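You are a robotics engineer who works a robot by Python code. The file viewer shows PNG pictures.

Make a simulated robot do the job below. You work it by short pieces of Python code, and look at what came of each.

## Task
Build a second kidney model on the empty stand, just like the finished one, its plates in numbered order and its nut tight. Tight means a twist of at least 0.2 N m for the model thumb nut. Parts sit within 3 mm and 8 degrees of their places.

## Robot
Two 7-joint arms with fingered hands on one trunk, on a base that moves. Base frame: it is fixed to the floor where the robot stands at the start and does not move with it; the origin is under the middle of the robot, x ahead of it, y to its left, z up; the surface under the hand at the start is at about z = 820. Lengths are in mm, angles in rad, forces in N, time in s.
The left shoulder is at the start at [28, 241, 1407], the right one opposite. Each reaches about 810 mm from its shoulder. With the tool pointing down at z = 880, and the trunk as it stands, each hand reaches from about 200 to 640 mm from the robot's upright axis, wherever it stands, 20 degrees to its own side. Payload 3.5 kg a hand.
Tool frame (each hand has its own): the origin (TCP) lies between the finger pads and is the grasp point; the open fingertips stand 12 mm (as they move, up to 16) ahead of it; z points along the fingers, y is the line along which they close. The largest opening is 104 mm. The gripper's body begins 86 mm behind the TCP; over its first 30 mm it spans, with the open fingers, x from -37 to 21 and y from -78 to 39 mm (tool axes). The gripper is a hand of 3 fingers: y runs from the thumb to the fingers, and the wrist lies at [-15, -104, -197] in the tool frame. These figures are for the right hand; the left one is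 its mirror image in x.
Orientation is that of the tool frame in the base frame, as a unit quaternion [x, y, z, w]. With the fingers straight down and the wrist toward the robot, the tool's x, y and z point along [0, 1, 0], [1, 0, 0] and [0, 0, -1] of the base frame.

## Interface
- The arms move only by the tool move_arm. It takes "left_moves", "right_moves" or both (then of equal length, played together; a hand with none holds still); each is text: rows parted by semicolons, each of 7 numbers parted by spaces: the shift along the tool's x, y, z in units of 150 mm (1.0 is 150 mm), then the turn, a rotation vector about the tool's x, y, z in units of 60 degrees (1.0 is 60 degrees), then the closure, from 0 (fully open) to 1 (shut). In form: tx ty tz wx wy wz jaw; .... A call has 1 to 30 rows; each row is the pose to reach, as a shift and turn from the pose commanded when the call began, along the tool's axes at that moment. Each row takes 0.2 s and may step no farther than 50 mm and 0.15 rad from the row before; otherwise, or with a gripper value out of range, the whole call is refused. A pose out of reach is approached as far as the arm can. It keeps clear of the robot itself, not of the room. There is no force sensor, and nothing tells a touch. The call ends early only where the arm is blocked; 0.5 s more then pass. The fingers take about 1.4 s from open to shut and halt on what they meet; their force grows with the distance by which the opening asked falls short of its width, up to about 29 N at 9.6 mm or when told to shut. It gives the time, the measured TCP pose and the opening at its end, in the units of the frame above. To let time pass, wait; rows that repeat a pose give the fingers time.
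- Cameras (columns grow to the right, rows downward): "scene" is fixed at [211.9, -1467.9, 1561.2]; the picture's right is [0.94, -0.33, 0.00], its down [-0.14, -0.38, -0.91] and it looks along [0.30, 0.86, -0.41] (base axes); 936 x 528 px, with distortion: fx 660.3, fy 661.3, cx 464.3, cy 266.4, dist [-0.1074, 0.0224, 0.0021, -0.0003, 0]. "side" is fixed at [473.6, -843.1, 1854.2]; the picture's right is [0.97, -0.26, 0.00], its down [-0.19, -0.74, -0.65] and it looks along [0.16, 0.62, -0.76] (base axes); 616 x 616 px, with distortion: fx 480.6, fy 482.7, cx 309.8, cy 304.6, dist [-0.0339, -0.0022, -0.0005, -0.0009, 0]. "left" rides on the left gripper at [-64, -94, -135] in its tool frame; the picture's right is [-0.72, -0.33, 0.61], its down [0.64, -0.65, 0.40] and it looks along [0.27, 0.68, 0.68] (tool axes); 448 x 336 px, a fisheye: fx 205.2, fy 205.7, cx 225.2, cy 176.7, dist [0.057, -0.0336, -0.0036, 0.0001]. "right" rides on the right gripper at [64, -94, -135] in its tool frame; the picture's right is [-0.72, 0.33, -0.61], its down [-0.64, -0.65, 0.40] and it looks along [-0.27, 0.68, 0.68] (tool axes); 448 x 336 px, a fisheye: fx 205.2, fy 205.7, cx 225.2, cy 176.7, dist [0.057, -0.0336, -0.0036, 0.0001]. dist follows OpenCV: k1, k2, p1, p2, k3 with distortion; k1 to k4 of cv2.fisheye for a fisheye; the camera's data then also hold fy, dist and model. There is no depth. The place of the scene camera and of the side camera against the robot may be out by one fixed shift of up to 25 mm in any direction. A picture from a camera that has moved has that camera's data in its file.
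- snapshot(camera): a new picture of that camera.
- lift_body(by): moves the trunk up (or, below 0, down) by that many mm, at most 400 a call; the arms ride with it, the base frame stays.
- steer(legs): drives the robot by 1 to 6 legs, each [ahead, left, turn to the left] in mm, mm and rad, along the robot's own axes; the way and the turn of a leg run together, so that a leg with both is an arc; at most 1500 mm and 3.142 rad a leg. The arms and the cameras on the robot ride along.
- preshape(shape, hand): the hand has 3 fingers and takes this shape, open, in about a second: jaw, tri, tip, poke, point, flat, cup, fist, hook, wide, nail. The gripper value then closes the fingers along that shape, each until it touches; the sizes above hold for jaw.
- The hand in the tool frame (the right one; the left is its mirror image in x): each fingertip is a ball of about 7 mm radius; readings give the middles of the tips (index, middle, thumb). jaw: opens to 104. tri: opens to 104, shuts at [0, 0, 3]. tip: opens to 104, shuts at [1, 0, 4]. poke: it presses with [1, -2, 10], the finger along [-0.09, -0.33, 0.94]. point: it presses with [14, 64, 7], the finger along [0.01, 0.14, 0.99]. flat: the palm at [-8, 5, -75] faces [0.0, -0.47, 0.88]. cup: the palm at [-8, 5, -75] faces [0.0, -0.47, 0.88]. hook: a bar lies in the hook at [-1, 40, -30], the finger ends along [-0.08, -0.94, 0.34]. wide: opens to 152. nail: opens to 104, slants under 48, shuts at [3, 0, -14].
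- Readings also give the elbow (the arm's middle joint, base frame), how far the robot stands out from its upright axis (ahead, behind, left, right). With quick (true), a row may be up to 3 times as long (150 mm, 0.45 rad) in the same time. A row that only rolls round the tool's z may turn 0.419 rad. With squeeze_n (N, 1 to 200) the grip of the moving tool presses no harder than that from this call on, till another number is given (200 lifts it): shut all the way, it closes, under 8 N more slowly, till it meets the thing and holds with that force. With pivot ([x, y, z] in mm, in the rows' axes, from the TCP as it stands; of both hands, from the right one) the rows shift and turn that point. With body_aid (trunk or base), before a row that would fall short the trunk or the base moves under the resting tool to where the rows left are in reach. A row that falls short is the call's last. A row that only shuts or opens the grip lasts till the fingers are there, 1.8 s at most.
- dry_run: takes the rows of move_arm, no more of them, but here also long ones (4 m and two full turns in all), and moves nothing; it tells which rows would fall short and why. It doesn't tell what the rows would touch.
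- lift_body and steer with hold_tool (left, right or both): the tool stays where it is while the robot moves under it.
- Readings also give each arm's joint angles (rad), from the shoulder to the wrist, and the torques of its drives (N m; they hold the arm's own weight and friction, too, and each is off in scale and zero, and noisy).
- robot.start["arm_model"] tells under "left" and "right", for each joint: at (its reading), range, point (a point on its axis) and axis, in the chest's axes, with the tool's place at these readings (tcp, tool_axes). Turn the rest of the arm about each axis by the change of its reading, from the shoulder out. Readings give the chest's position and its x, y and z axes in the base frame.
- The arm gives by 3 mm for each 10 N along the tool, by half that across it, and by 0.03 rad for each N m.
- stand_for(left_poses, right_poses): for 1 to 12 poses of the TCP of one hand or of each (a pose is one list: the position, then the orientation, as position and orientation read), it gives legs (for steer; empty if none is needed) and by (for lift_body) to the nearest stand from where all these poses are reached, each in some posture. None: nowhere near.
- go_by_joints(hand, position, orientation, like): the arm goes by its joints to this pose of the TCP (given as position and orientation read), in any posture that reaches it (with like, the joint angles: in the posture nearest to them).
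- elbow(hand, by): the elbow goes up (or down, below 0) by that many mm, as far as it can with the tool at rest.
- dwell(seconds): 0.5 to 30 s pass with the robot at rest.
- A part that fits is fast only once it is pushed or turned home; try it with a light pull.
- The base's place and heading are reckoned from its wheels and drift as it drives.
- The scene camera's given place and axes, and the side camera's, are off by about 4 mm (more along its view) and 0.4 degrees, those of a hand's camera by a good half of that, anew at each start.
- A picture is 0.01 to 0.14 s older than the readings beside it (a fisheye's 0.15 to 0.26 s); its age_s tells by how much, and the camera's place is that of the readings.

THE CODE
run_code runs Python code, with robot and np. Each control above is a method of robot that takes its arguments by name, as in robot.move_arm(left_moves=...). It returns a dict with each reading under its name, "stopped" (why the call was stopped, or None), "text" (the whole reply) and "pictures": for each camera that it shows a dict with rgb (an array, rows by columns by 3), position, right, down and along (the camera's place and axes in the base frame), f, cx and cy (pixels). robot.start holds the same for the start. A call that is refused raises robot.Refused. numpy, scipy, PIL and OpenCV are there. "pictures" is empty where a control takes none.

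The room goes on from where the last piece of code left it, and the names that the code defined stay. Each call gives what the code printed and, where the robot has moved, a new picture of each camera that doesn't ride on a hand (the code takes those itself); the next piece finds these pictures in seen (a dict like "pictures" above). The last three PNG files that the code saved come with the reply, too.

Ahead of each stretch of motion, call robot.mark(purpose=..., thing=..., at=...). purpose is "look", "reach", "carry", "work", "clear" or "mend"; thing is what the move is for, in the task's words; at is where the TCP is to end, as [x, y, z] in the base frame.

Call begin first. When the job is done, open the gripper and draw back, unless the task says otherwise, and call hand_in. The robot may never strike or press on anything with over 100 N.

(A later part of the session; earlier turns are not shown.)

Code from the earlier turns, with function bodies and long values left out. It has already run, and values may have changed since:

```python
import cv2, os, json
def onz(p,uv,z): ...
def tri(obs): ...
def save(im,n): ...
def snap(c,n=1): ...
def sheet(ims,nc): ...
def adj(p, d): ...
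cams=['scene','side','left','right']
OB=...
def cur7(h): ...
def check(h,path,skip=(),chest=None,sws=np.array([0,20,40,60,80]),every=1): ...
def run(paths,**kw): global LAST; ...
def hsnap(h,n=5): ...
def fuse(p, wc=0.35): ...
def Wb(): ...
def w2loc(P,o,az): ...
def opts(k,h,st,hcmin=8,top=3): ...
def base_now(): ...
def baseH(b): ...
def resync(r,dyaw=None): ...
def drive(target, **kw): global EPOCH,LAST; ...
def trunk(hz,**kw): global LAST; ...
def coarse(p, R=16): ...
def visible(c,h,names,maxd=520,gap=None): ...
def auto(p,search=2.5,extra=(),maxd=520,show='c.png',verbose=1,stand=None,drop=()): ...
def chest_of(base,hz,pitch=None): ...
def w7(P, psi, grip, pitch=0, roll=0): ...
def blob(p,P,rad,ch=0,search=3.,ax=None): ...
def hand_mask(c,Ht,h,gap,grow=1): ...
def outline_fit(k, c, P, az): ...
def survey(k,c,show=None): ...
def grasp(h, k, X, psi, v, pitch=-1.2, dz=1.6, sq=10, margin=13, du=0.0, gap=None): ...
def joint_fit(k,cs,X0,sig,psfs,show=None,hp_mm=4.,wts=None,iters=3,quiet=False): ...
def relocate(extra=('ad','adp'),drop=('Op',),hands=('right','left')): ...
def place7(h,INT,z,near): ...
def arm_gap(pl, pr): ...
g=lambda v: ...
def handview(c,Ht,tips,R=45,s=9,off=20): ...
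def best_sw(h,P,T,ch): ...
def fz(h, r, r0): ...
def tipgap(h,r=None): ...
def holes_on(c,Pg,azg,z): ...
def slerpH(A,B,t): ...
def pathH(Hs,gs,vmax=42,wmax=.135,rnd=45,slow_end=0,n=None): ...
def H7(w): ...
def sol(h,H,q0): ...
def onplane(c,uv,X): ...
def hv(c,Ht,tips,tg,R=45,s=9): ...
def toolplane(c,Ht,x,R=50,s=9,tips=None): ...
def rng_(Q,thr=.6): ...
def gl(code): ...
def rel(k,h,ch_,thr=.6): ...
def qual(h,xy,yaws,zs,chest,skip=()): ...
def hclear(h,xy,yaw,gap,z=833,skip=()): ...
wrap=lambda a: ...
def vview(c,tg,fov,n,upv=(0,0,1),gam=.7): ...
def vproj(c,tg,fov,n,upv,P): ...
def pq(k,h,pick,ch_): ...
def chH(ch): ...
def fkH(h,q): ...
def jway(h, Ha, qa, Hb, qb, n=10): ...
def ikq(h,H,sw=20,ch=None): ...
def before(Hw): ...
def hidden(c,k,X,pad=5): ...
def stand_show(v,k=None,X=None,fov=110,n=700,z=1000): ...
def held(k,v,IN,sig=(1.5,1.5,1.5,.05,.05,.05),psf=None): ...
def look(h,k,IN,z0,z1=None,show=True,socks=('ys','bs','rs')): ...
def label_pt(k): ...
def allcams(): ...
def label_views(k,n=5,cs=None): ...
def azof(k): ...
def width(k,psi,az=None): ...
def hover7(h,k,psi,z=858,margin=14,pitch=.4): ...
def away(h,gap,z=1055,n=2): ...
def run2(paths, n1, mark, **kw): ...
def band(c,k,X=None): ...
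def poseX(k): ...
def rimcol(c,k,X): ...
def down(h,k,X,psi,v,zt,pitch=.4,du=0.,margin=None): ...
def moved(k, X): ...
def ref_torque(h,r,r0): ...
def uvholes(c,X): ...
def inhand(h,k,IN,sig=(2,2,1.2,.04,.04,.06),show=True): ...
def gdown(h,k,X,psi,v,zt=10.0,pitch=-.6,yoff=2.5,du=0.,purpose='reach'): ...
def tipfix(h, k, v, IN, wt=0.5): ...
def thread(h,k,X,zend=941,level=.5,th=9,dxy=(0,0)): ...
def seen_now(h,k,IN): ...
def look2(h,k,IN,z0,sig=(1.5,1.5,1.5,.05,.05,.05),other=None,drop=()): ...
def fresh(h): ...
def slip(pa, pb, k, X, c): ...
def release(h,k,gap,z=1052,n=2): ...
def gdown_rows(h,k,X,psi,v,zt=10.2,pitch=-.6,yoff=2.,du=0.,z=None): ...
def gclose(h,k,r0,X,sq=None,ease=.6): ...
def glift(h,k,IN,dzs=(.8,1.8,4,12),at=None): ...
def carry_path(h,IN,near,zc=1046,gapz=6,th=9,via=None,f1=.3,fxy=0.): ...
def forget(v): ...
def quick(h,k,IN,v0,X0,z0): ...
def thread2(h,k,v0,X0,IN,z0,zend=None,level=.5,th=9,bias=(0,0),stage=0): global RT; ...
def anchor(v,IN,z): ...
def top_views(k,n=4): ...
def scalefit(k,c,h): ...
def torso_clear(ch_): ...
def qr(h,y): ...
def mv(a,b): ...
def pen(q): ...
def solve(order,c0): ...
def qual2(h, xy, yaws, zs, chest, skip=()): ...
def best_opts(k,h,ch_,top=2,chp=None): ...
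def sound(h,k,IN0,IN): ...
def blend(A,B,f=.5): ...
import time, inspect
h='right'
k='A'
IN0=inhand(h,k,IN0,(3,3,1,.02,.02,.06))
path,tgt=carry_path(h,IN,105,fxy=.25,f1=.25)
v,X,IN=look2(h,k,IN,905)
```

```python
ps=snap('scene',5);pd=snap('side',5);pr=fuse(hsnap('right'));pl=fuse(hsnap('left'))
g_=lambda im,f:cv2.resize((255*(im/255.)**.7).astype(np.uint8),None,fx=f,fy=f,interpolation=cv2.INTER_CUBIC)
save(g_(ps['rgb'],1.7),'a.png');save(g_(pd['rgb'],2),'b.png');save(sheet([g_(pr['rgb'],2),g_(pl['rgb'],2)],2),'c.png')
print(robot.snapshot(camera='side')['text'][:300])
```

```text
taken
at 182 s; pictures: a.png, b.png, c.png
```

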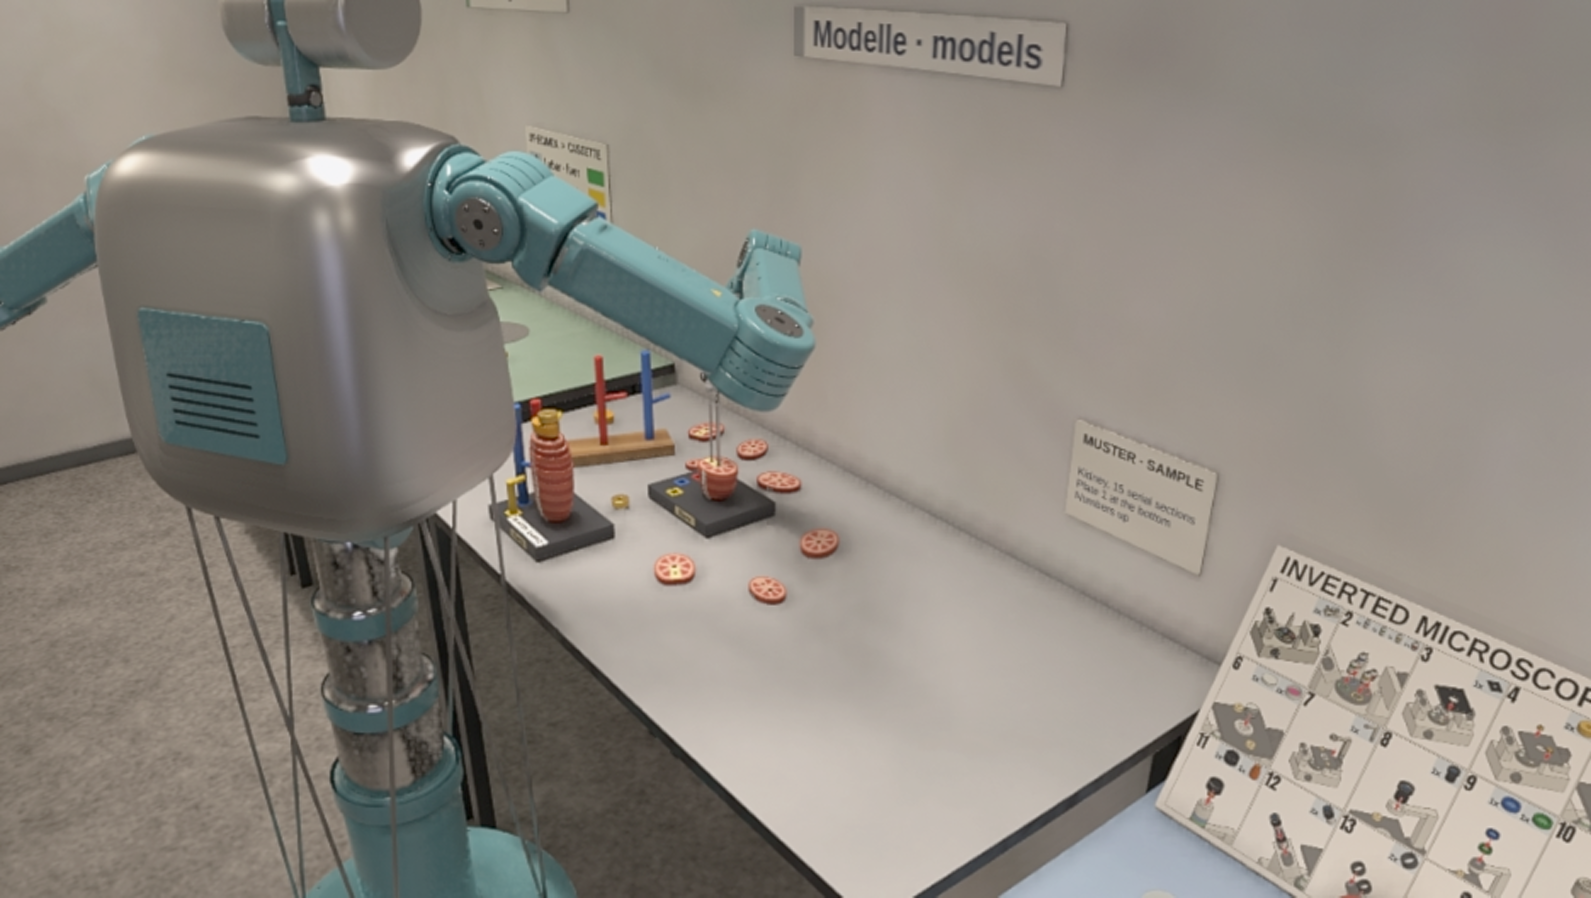

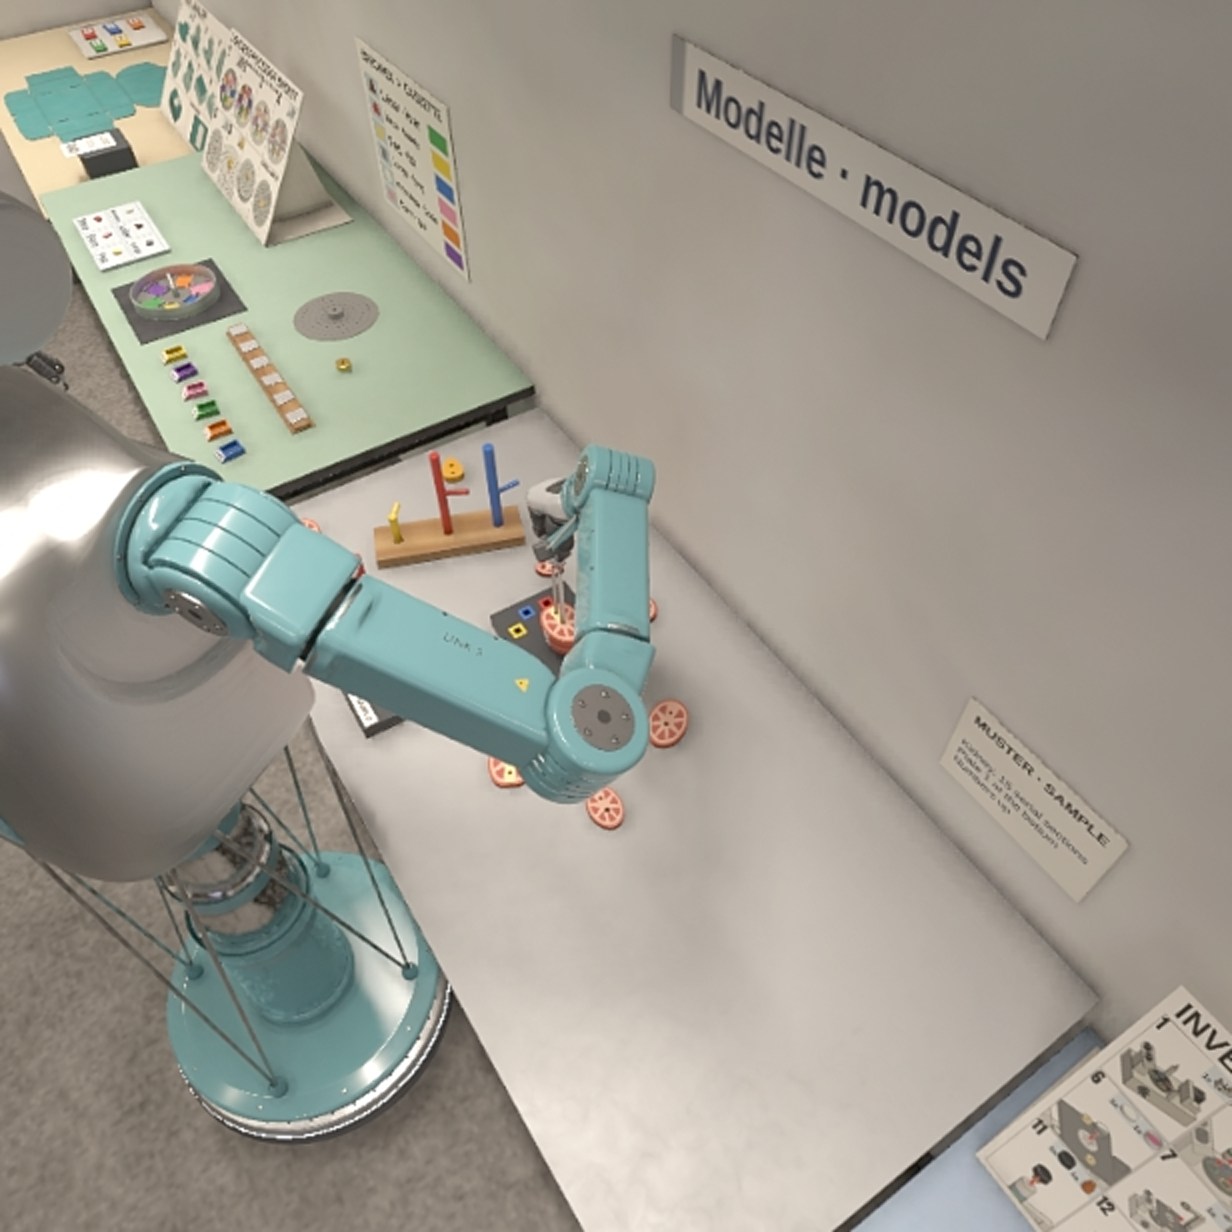

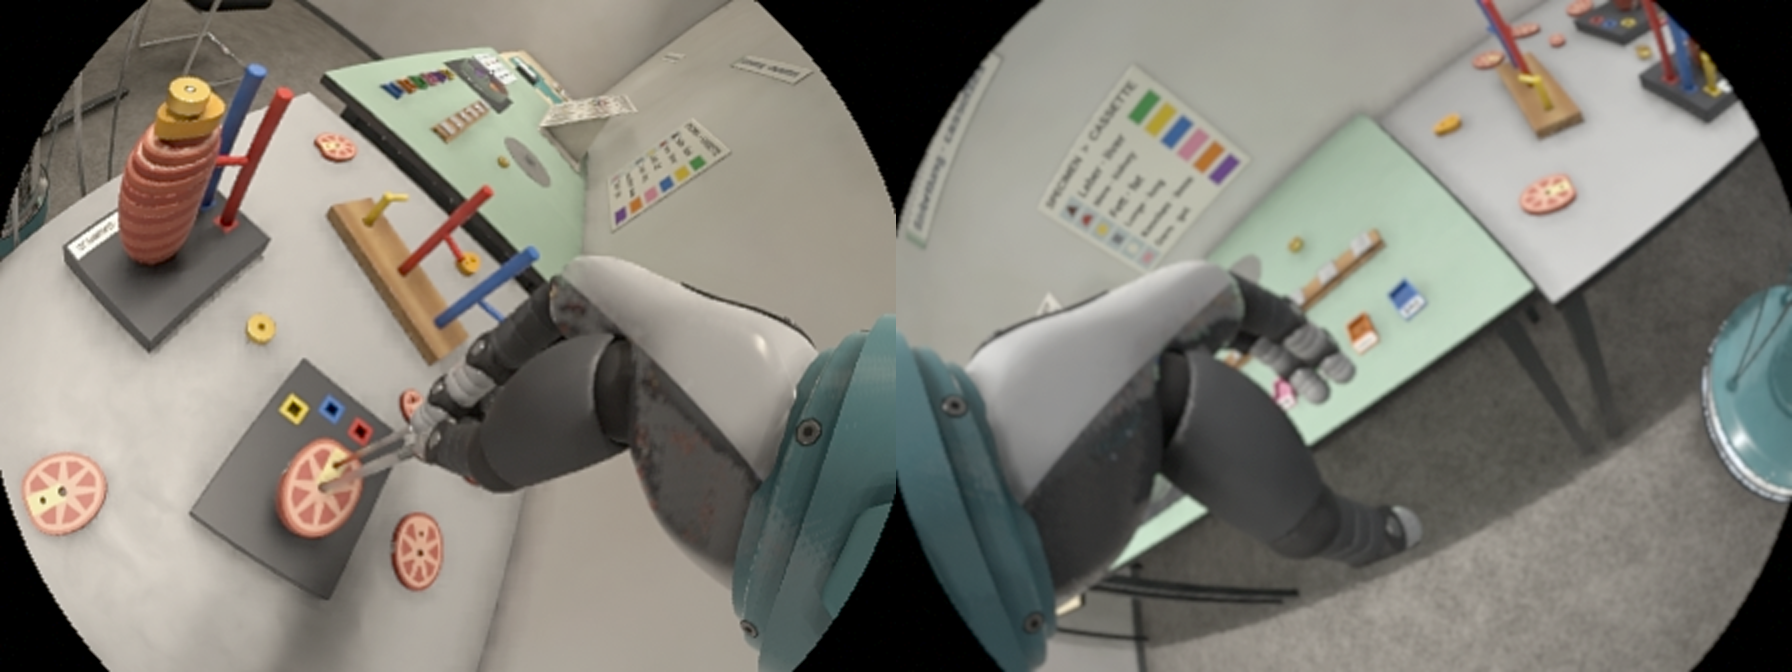

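```python
def redspots(im,thr=1.45):
    f=cv2.GaussianBlur(im.astype(np.float32),(0,0),.8)+6;m=((f[...,0]/f[...,1]>thr)&(f[...,0]/f[...,2]>thr)&(f[...,0]>28)).astype(np.uint8)
    n,lb,st,ce=cv2.connectedComponentsWithStats(m);return [(int(ce[i,0]),int(ce[i,1]),int(st[i,4])) for i in range(1,n) if st[i,4]>=2]
for nm,p_ in(('scene',ps),('side',pd),('right',pr),('left',pl)): print(nm,redspots(p_['rgb'],1.33))
g2=lambda im,f,g=.45:cv2.resize((255*(im/255.)**g).astype(np.uint8),None,fx=f,fy=f,interpolation=cv2.INTER_CUBIC)
save(g2(ps['rgb'][250:,:560],3),'a.png');save(sheet([g2(pr['rgb'][:170,:260],3.5),g2(pl['rgb'][:,200:],3)],2),'b.png');save(g2(pd['rgb'][330:,:],2.4),'c.png')
```

```text
scene [(340, 263, 2604), (414, 253, 145), (442, 264, 176), (420, 280, 552), (457, 283, 254), (481, 319, 330), (396, 334, 322), (451, 346, 271), (796, 395, 9), (791, 399, 9), (801, 404, 34), (760, 406, 23), (852, 415, 22), (732, 424, 6), (934, 427, 6), (904, 430, 9), (783, 442, 2), (909, 443, 18), (737, 453, 37), (711, 468, 22), (822, 471, 10), (752, 491, 17), (874, 496, 4), (755, 500, 6), (870, 505, 8), (794, 518, 6), (794, 526, 18)]
side [(68, 12, 24), (44, 16, 30), (114, 39, 13), (121, 46, 21), (187, 54, 9), (224, 111, 121), (48, 109, 2), (94, 139, 166), (78, 137, 9), (120, 168, 22), (125, 176, 23), (131, 185, 25), (97, 194, 57), (136, 194, 27), (143, 203, 30), (109, 214, 74), (153, 211, 2), (148, 213, 13), (222, 262, 1607), (155, 261, 17), (272, 284, 65), (179, 285, 15), (277, 311, 378), (326, 305, 20), (258, 315, 2), (333, 361, 394), (249, 387, 123), (302, 404, 289), (545, 568, 7), (576, 569, 22), (614, 580, 7), (609, 580, 9), (517, 589, 16), (614, 590, 6), (543, 593, 27), (589, 609, 4)]
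right [(214, 38, 19), (221, 37, 2), (203, 42, 32), (247, 42, 7), (91, 87, 3839), (167, 73, 189), (204, 132, 2345), (325, 96, 26), (317, 102, 32), (130, 162, 8), (281, 163, 4), (204, 201, 107), (146, 203, 8), (160, 242, 1774), (32, 246, 802), (320, 235, 3), (235, 239, 13), (208, 275, 828)]
left [(311, 32, 580), (341, 3, 75), (378, 16, 330), (349, 9, 21), (330, 20, 28), (399, 26, 55), (295, 30, 80), (332, 49, 114), (275, 62, 58), (148, 71, 85), (155, 78, 102), (324, 98, 280), (94, 109, 11), (225, 133, 22), (208, 146, 35), (231, 163, 108), (191, 193, 38)]
at 182 s; pictures: a.png, b.png, c.png
```

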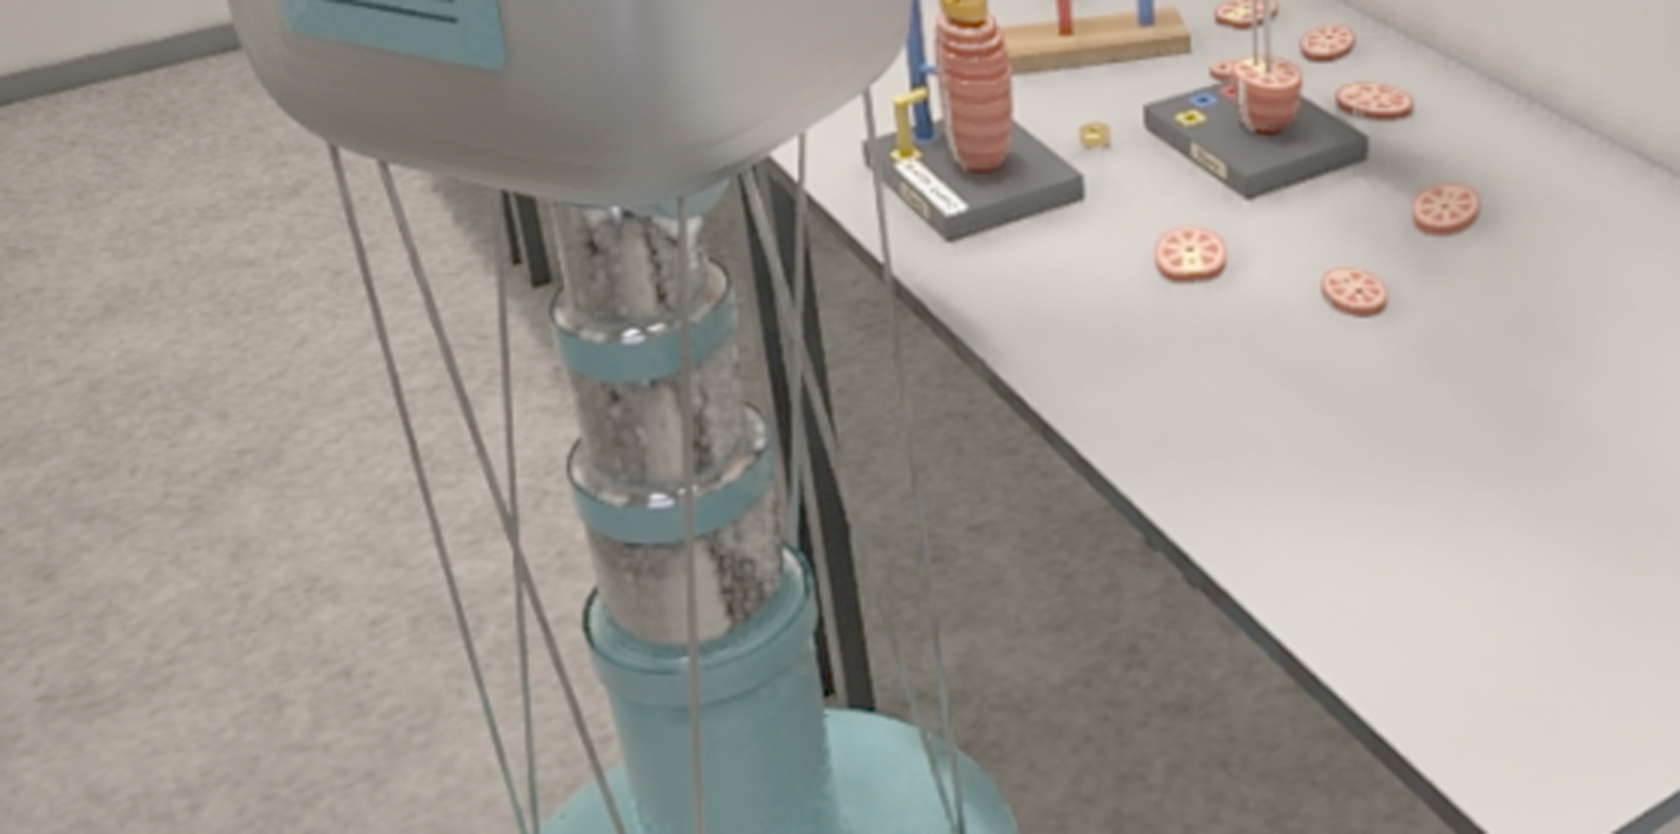

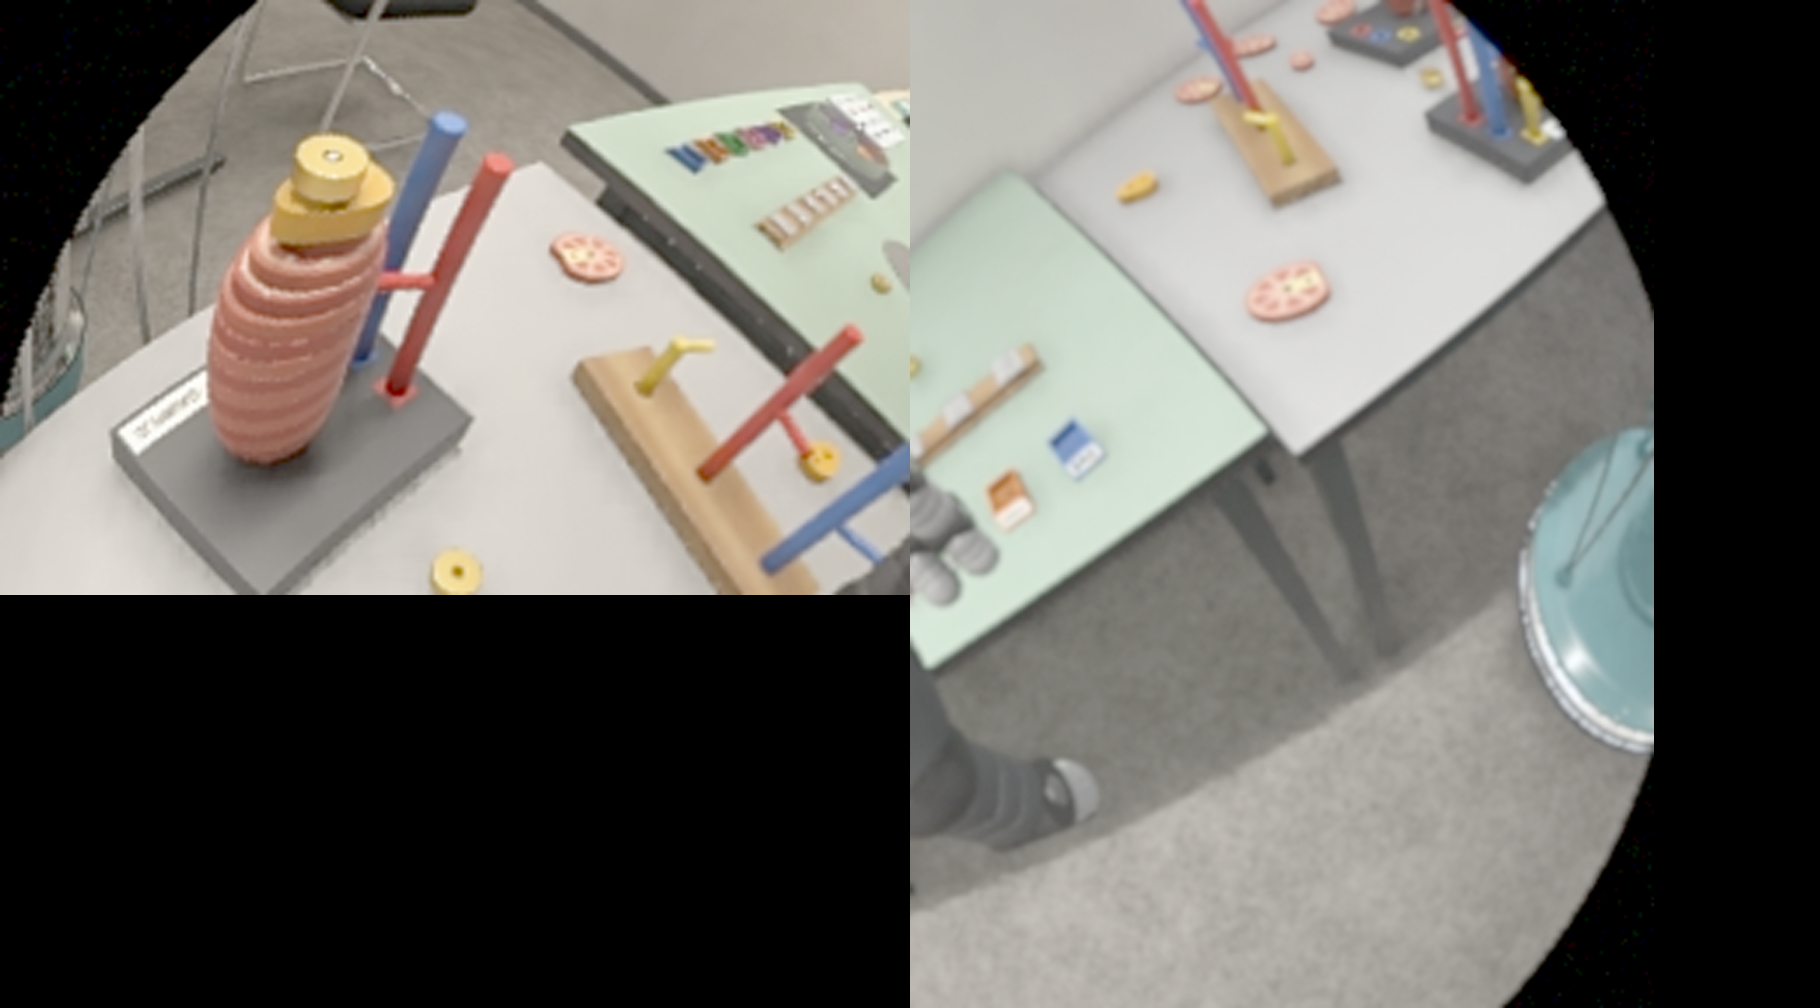

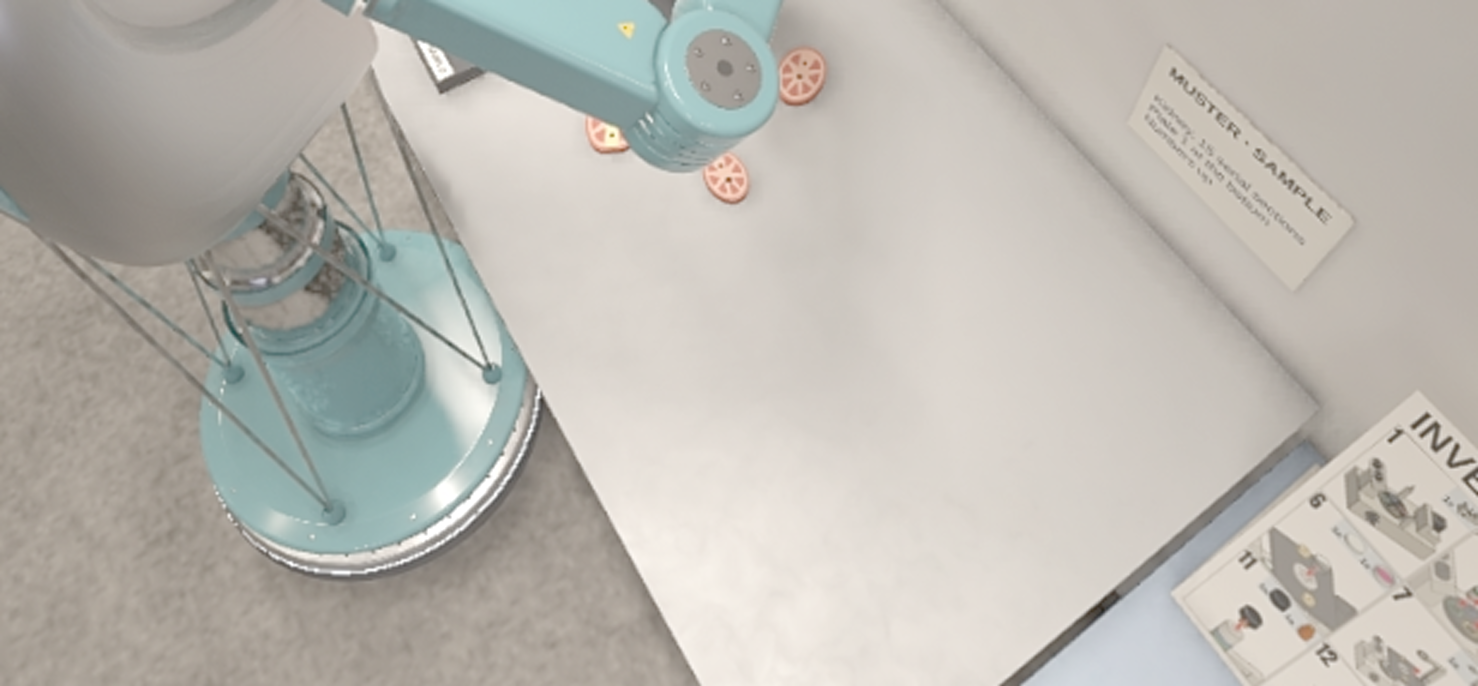

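```python
robot.mark(purpose='mend',thing='plate 7',at=[float(x) for x in cur7('right')[:3]])
r=robot.dwell(seconds=2);print(r['text']);LAST=r
ps2=snap('scene',5);pd2=snap('side',5);pr2=fuse(hsnap('right'));pl2=fuse(hsnap('left'))
def dif(a,b):
    a=cv2.GaussianBlur(a['rgb'].astype(np.float32),(0,0),1.2);b=cv2.GaussianBlur(b['rgb'].astype(np.float32),(0,0),1.2);b*=a.mean((0,1))/b.mean((0,1));return np.clip(np.abs(a-b)*8,0,255).astype(np.uint8)
save(sheet([dif(ps,ps2),dif(pd,pd2),dif(pr,pr2),dif(pl,pl2)],2),'a.png')
print(robot.snapshot(camera='side').get('time'))
```

```text
time_s: 184.2
left_position: [-54.5, 358.5, 1044.8]
left_orientation: [0.539, 0.842, 0.003, -0.001]
left_finger_gap: 65.6
left_shape: jaw
left_fingertips: [[-6.0, 39.8, 3.7], [11.1, 40.2, 3.8], [0.1, -40.7, 3.0]]
left_joint angles: [-0.59, 0.991, 0.721, 2.011, 1.426, -1.164, -0.464]
left_joint torques: [1.81, 7.29, 4.74, 4.1, 0.36, 0.74, -0.05]
left_elbow: [-315.5, 98.2, 1199.7]
right_position: [593.5, -73.2, 1021.5]
right_orientation: [-0.152, 0.988, 0.013, 0.003]
right_finger_gap: 0.1
right_shape: jaw
right_fingertips: [[5.8, 3.1, 4.2], [-11.4, 3.3, 3.0], [-0.9, -5.5, 2.1]]
right_joint angles: [0.19, 1.065, -0.195, 1.939, 1.454, -1.15, -0.621]
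right_joint torques: [6.76, 8.35, 5.64, 2.22, 0.4, 0.41, -0.01]
right_elbow: [543.4, -434.9, 1185.9]
trunk travel left (down, up): [-429.0, 325.0]
robot x, y, heading: [98.2, -188.8, 0.893]
stands out: [441.0, 240.0, 586.0, 576.0]
chest position: [109.5, -174.7, 1335.7]
chest axes: [[0.6257, 0.7786, -0.0476], [-0.7795, 0.6264, 0.0], [0.0298, 0.0371, 0.9989]]
None
at 185 s; pictures: scene, side, a.png
```

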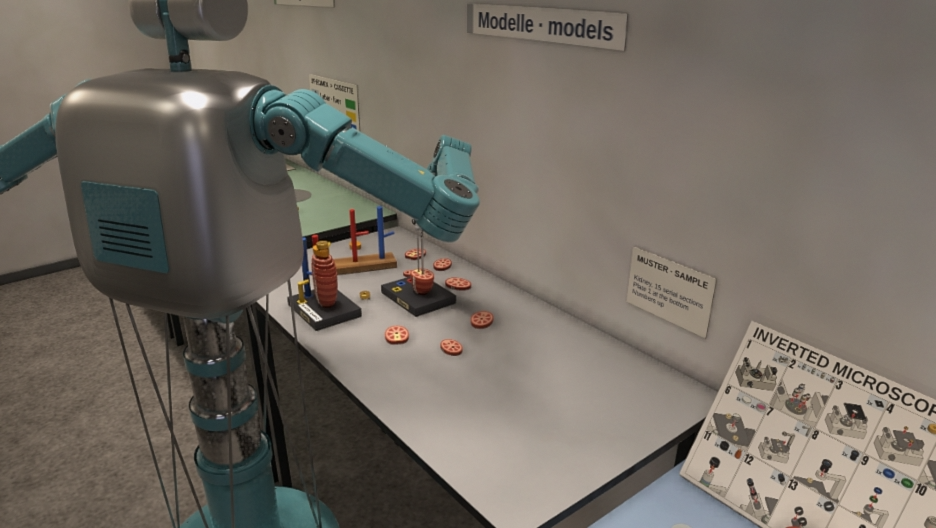

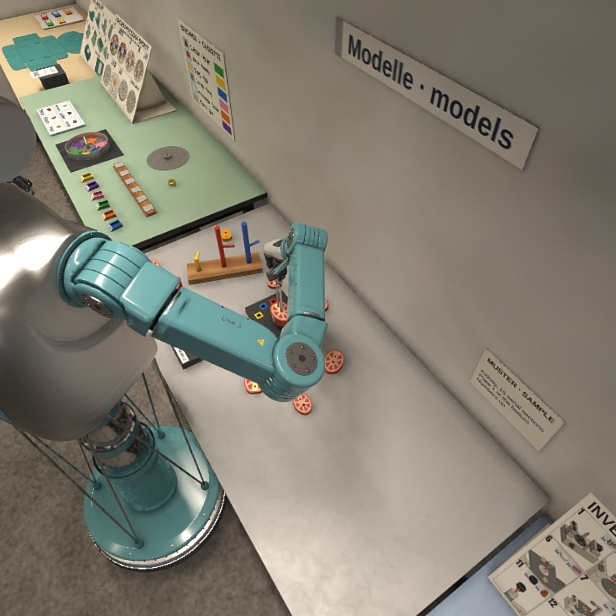

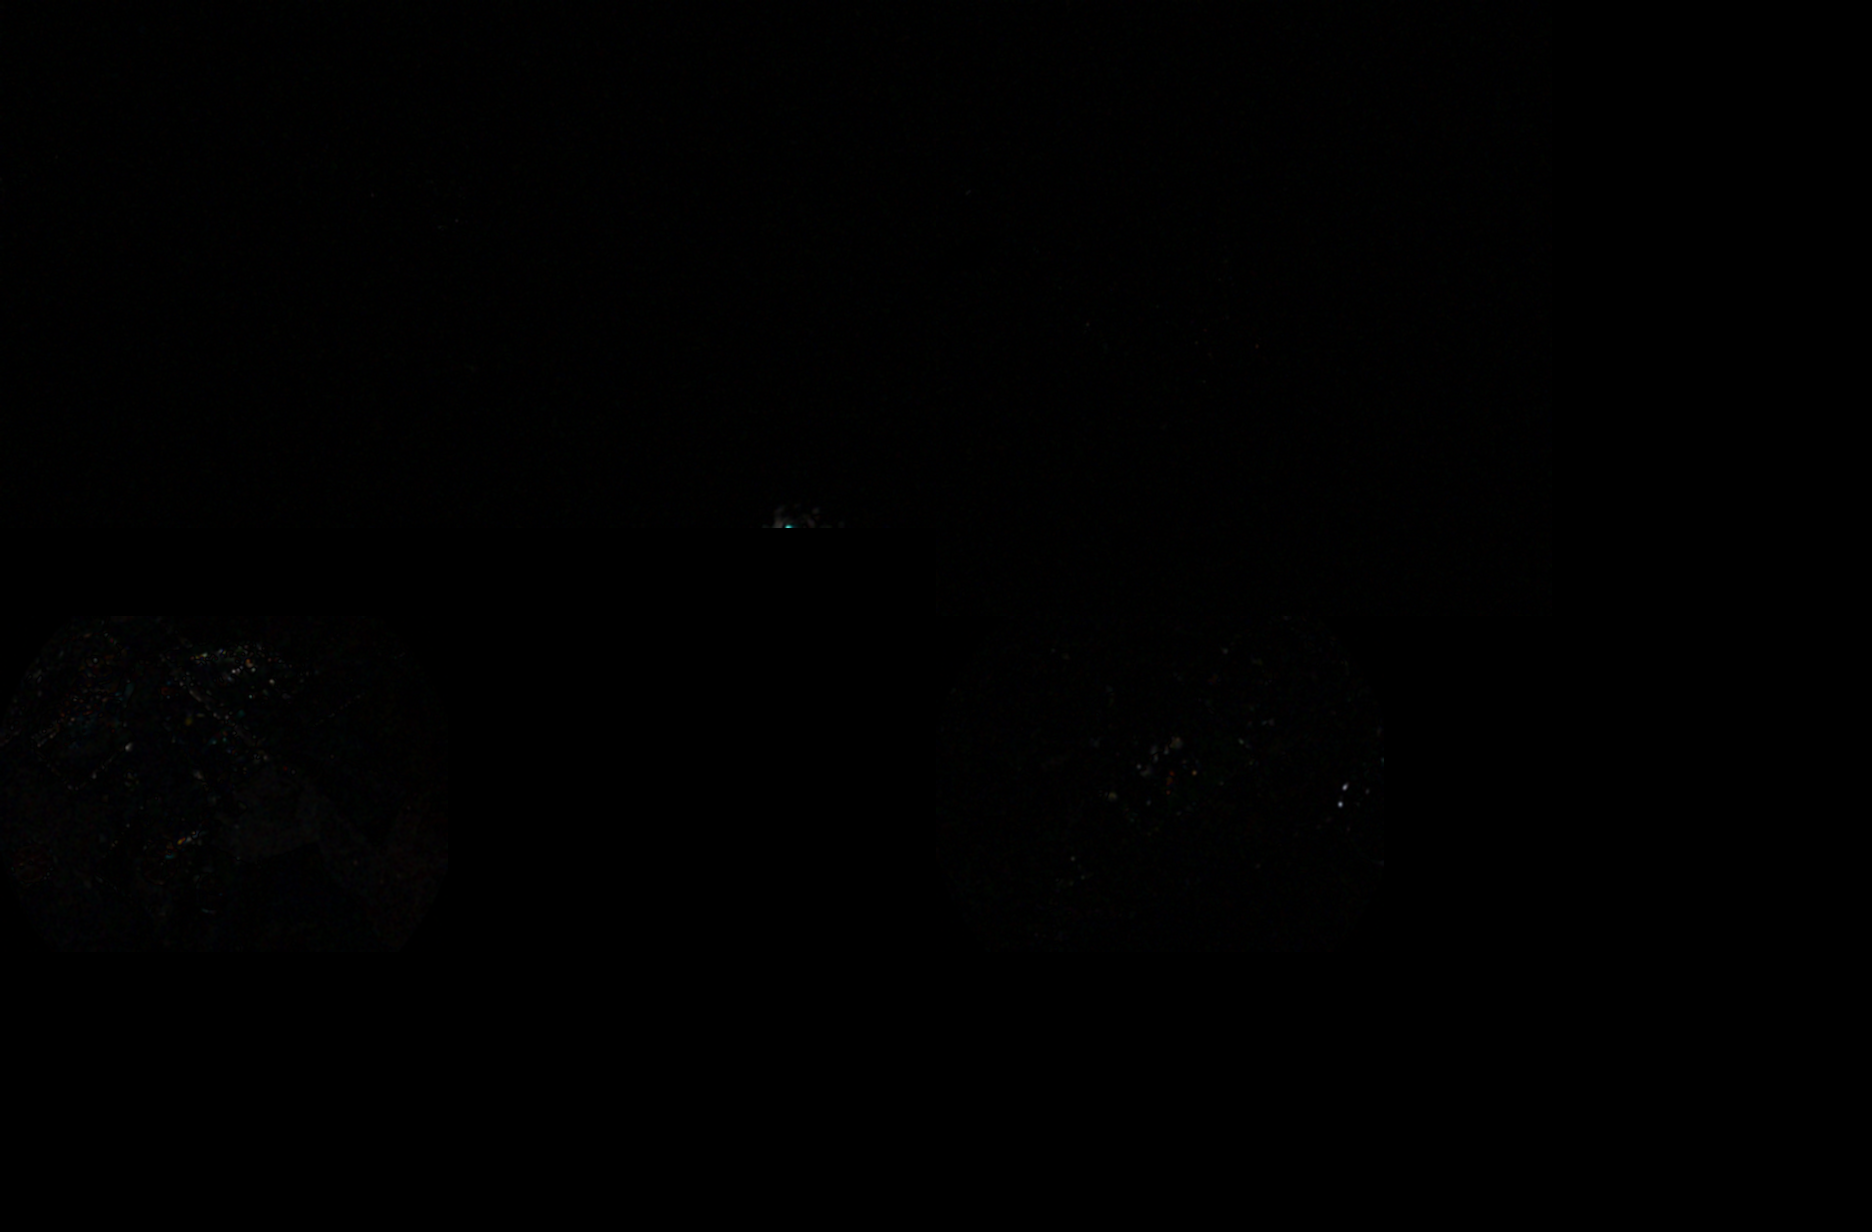

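```python
ps3=snap('scene',7);pd3=snap('side',5)
ims=[g2(q['rgb'][448:,700:900],5,.8) for q in(ps,ps2,ps3)]
old=[ (k_,type(v_)) for k_,v_ in cams.items()] if isinstance(cams,dict) else type(cams);print(old)
s0=robot.start['pictures']['scene'];ims=[g2(s0['rgb'][448:,700:900],5,.8)]+ims
save(sheet(ims,2),'a.png');save(g2(ps3['rgb'][300:,450:],3.4,.8),'b.png');save(g2(pd3['rgb'][440:,380:],6,.8),'c.png')
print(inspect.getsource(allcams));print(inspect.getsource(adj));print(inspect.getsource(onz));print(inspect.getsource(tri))
```

```text
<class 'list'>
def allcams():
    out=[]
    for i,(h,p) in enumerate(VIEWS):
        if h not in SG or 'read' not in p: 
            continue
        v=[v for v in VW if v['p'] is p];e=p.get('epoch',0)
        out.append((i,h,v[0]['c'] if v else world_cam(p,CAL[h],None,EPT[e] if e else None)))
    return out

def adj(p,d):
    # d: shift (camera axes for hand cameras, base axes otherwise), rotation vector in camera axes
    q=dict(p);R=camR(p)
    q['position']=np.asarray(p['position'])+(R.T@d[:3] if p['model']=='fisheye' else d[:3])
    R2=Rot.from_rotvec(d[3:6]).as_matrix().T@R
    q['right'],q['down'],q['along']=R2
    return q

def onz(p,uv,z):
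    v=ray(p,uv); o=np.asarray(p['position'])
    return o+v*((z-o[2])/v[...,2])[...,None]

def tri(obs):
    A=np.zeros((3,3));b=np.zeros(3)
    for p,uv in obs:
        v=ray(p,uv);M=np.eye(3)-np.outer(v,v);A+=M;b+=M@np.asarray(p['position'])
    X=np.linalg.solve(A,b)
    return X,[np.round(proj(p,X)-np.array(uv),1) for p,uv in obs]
at 185 s; pictures: a.png, b.png, c.png
```

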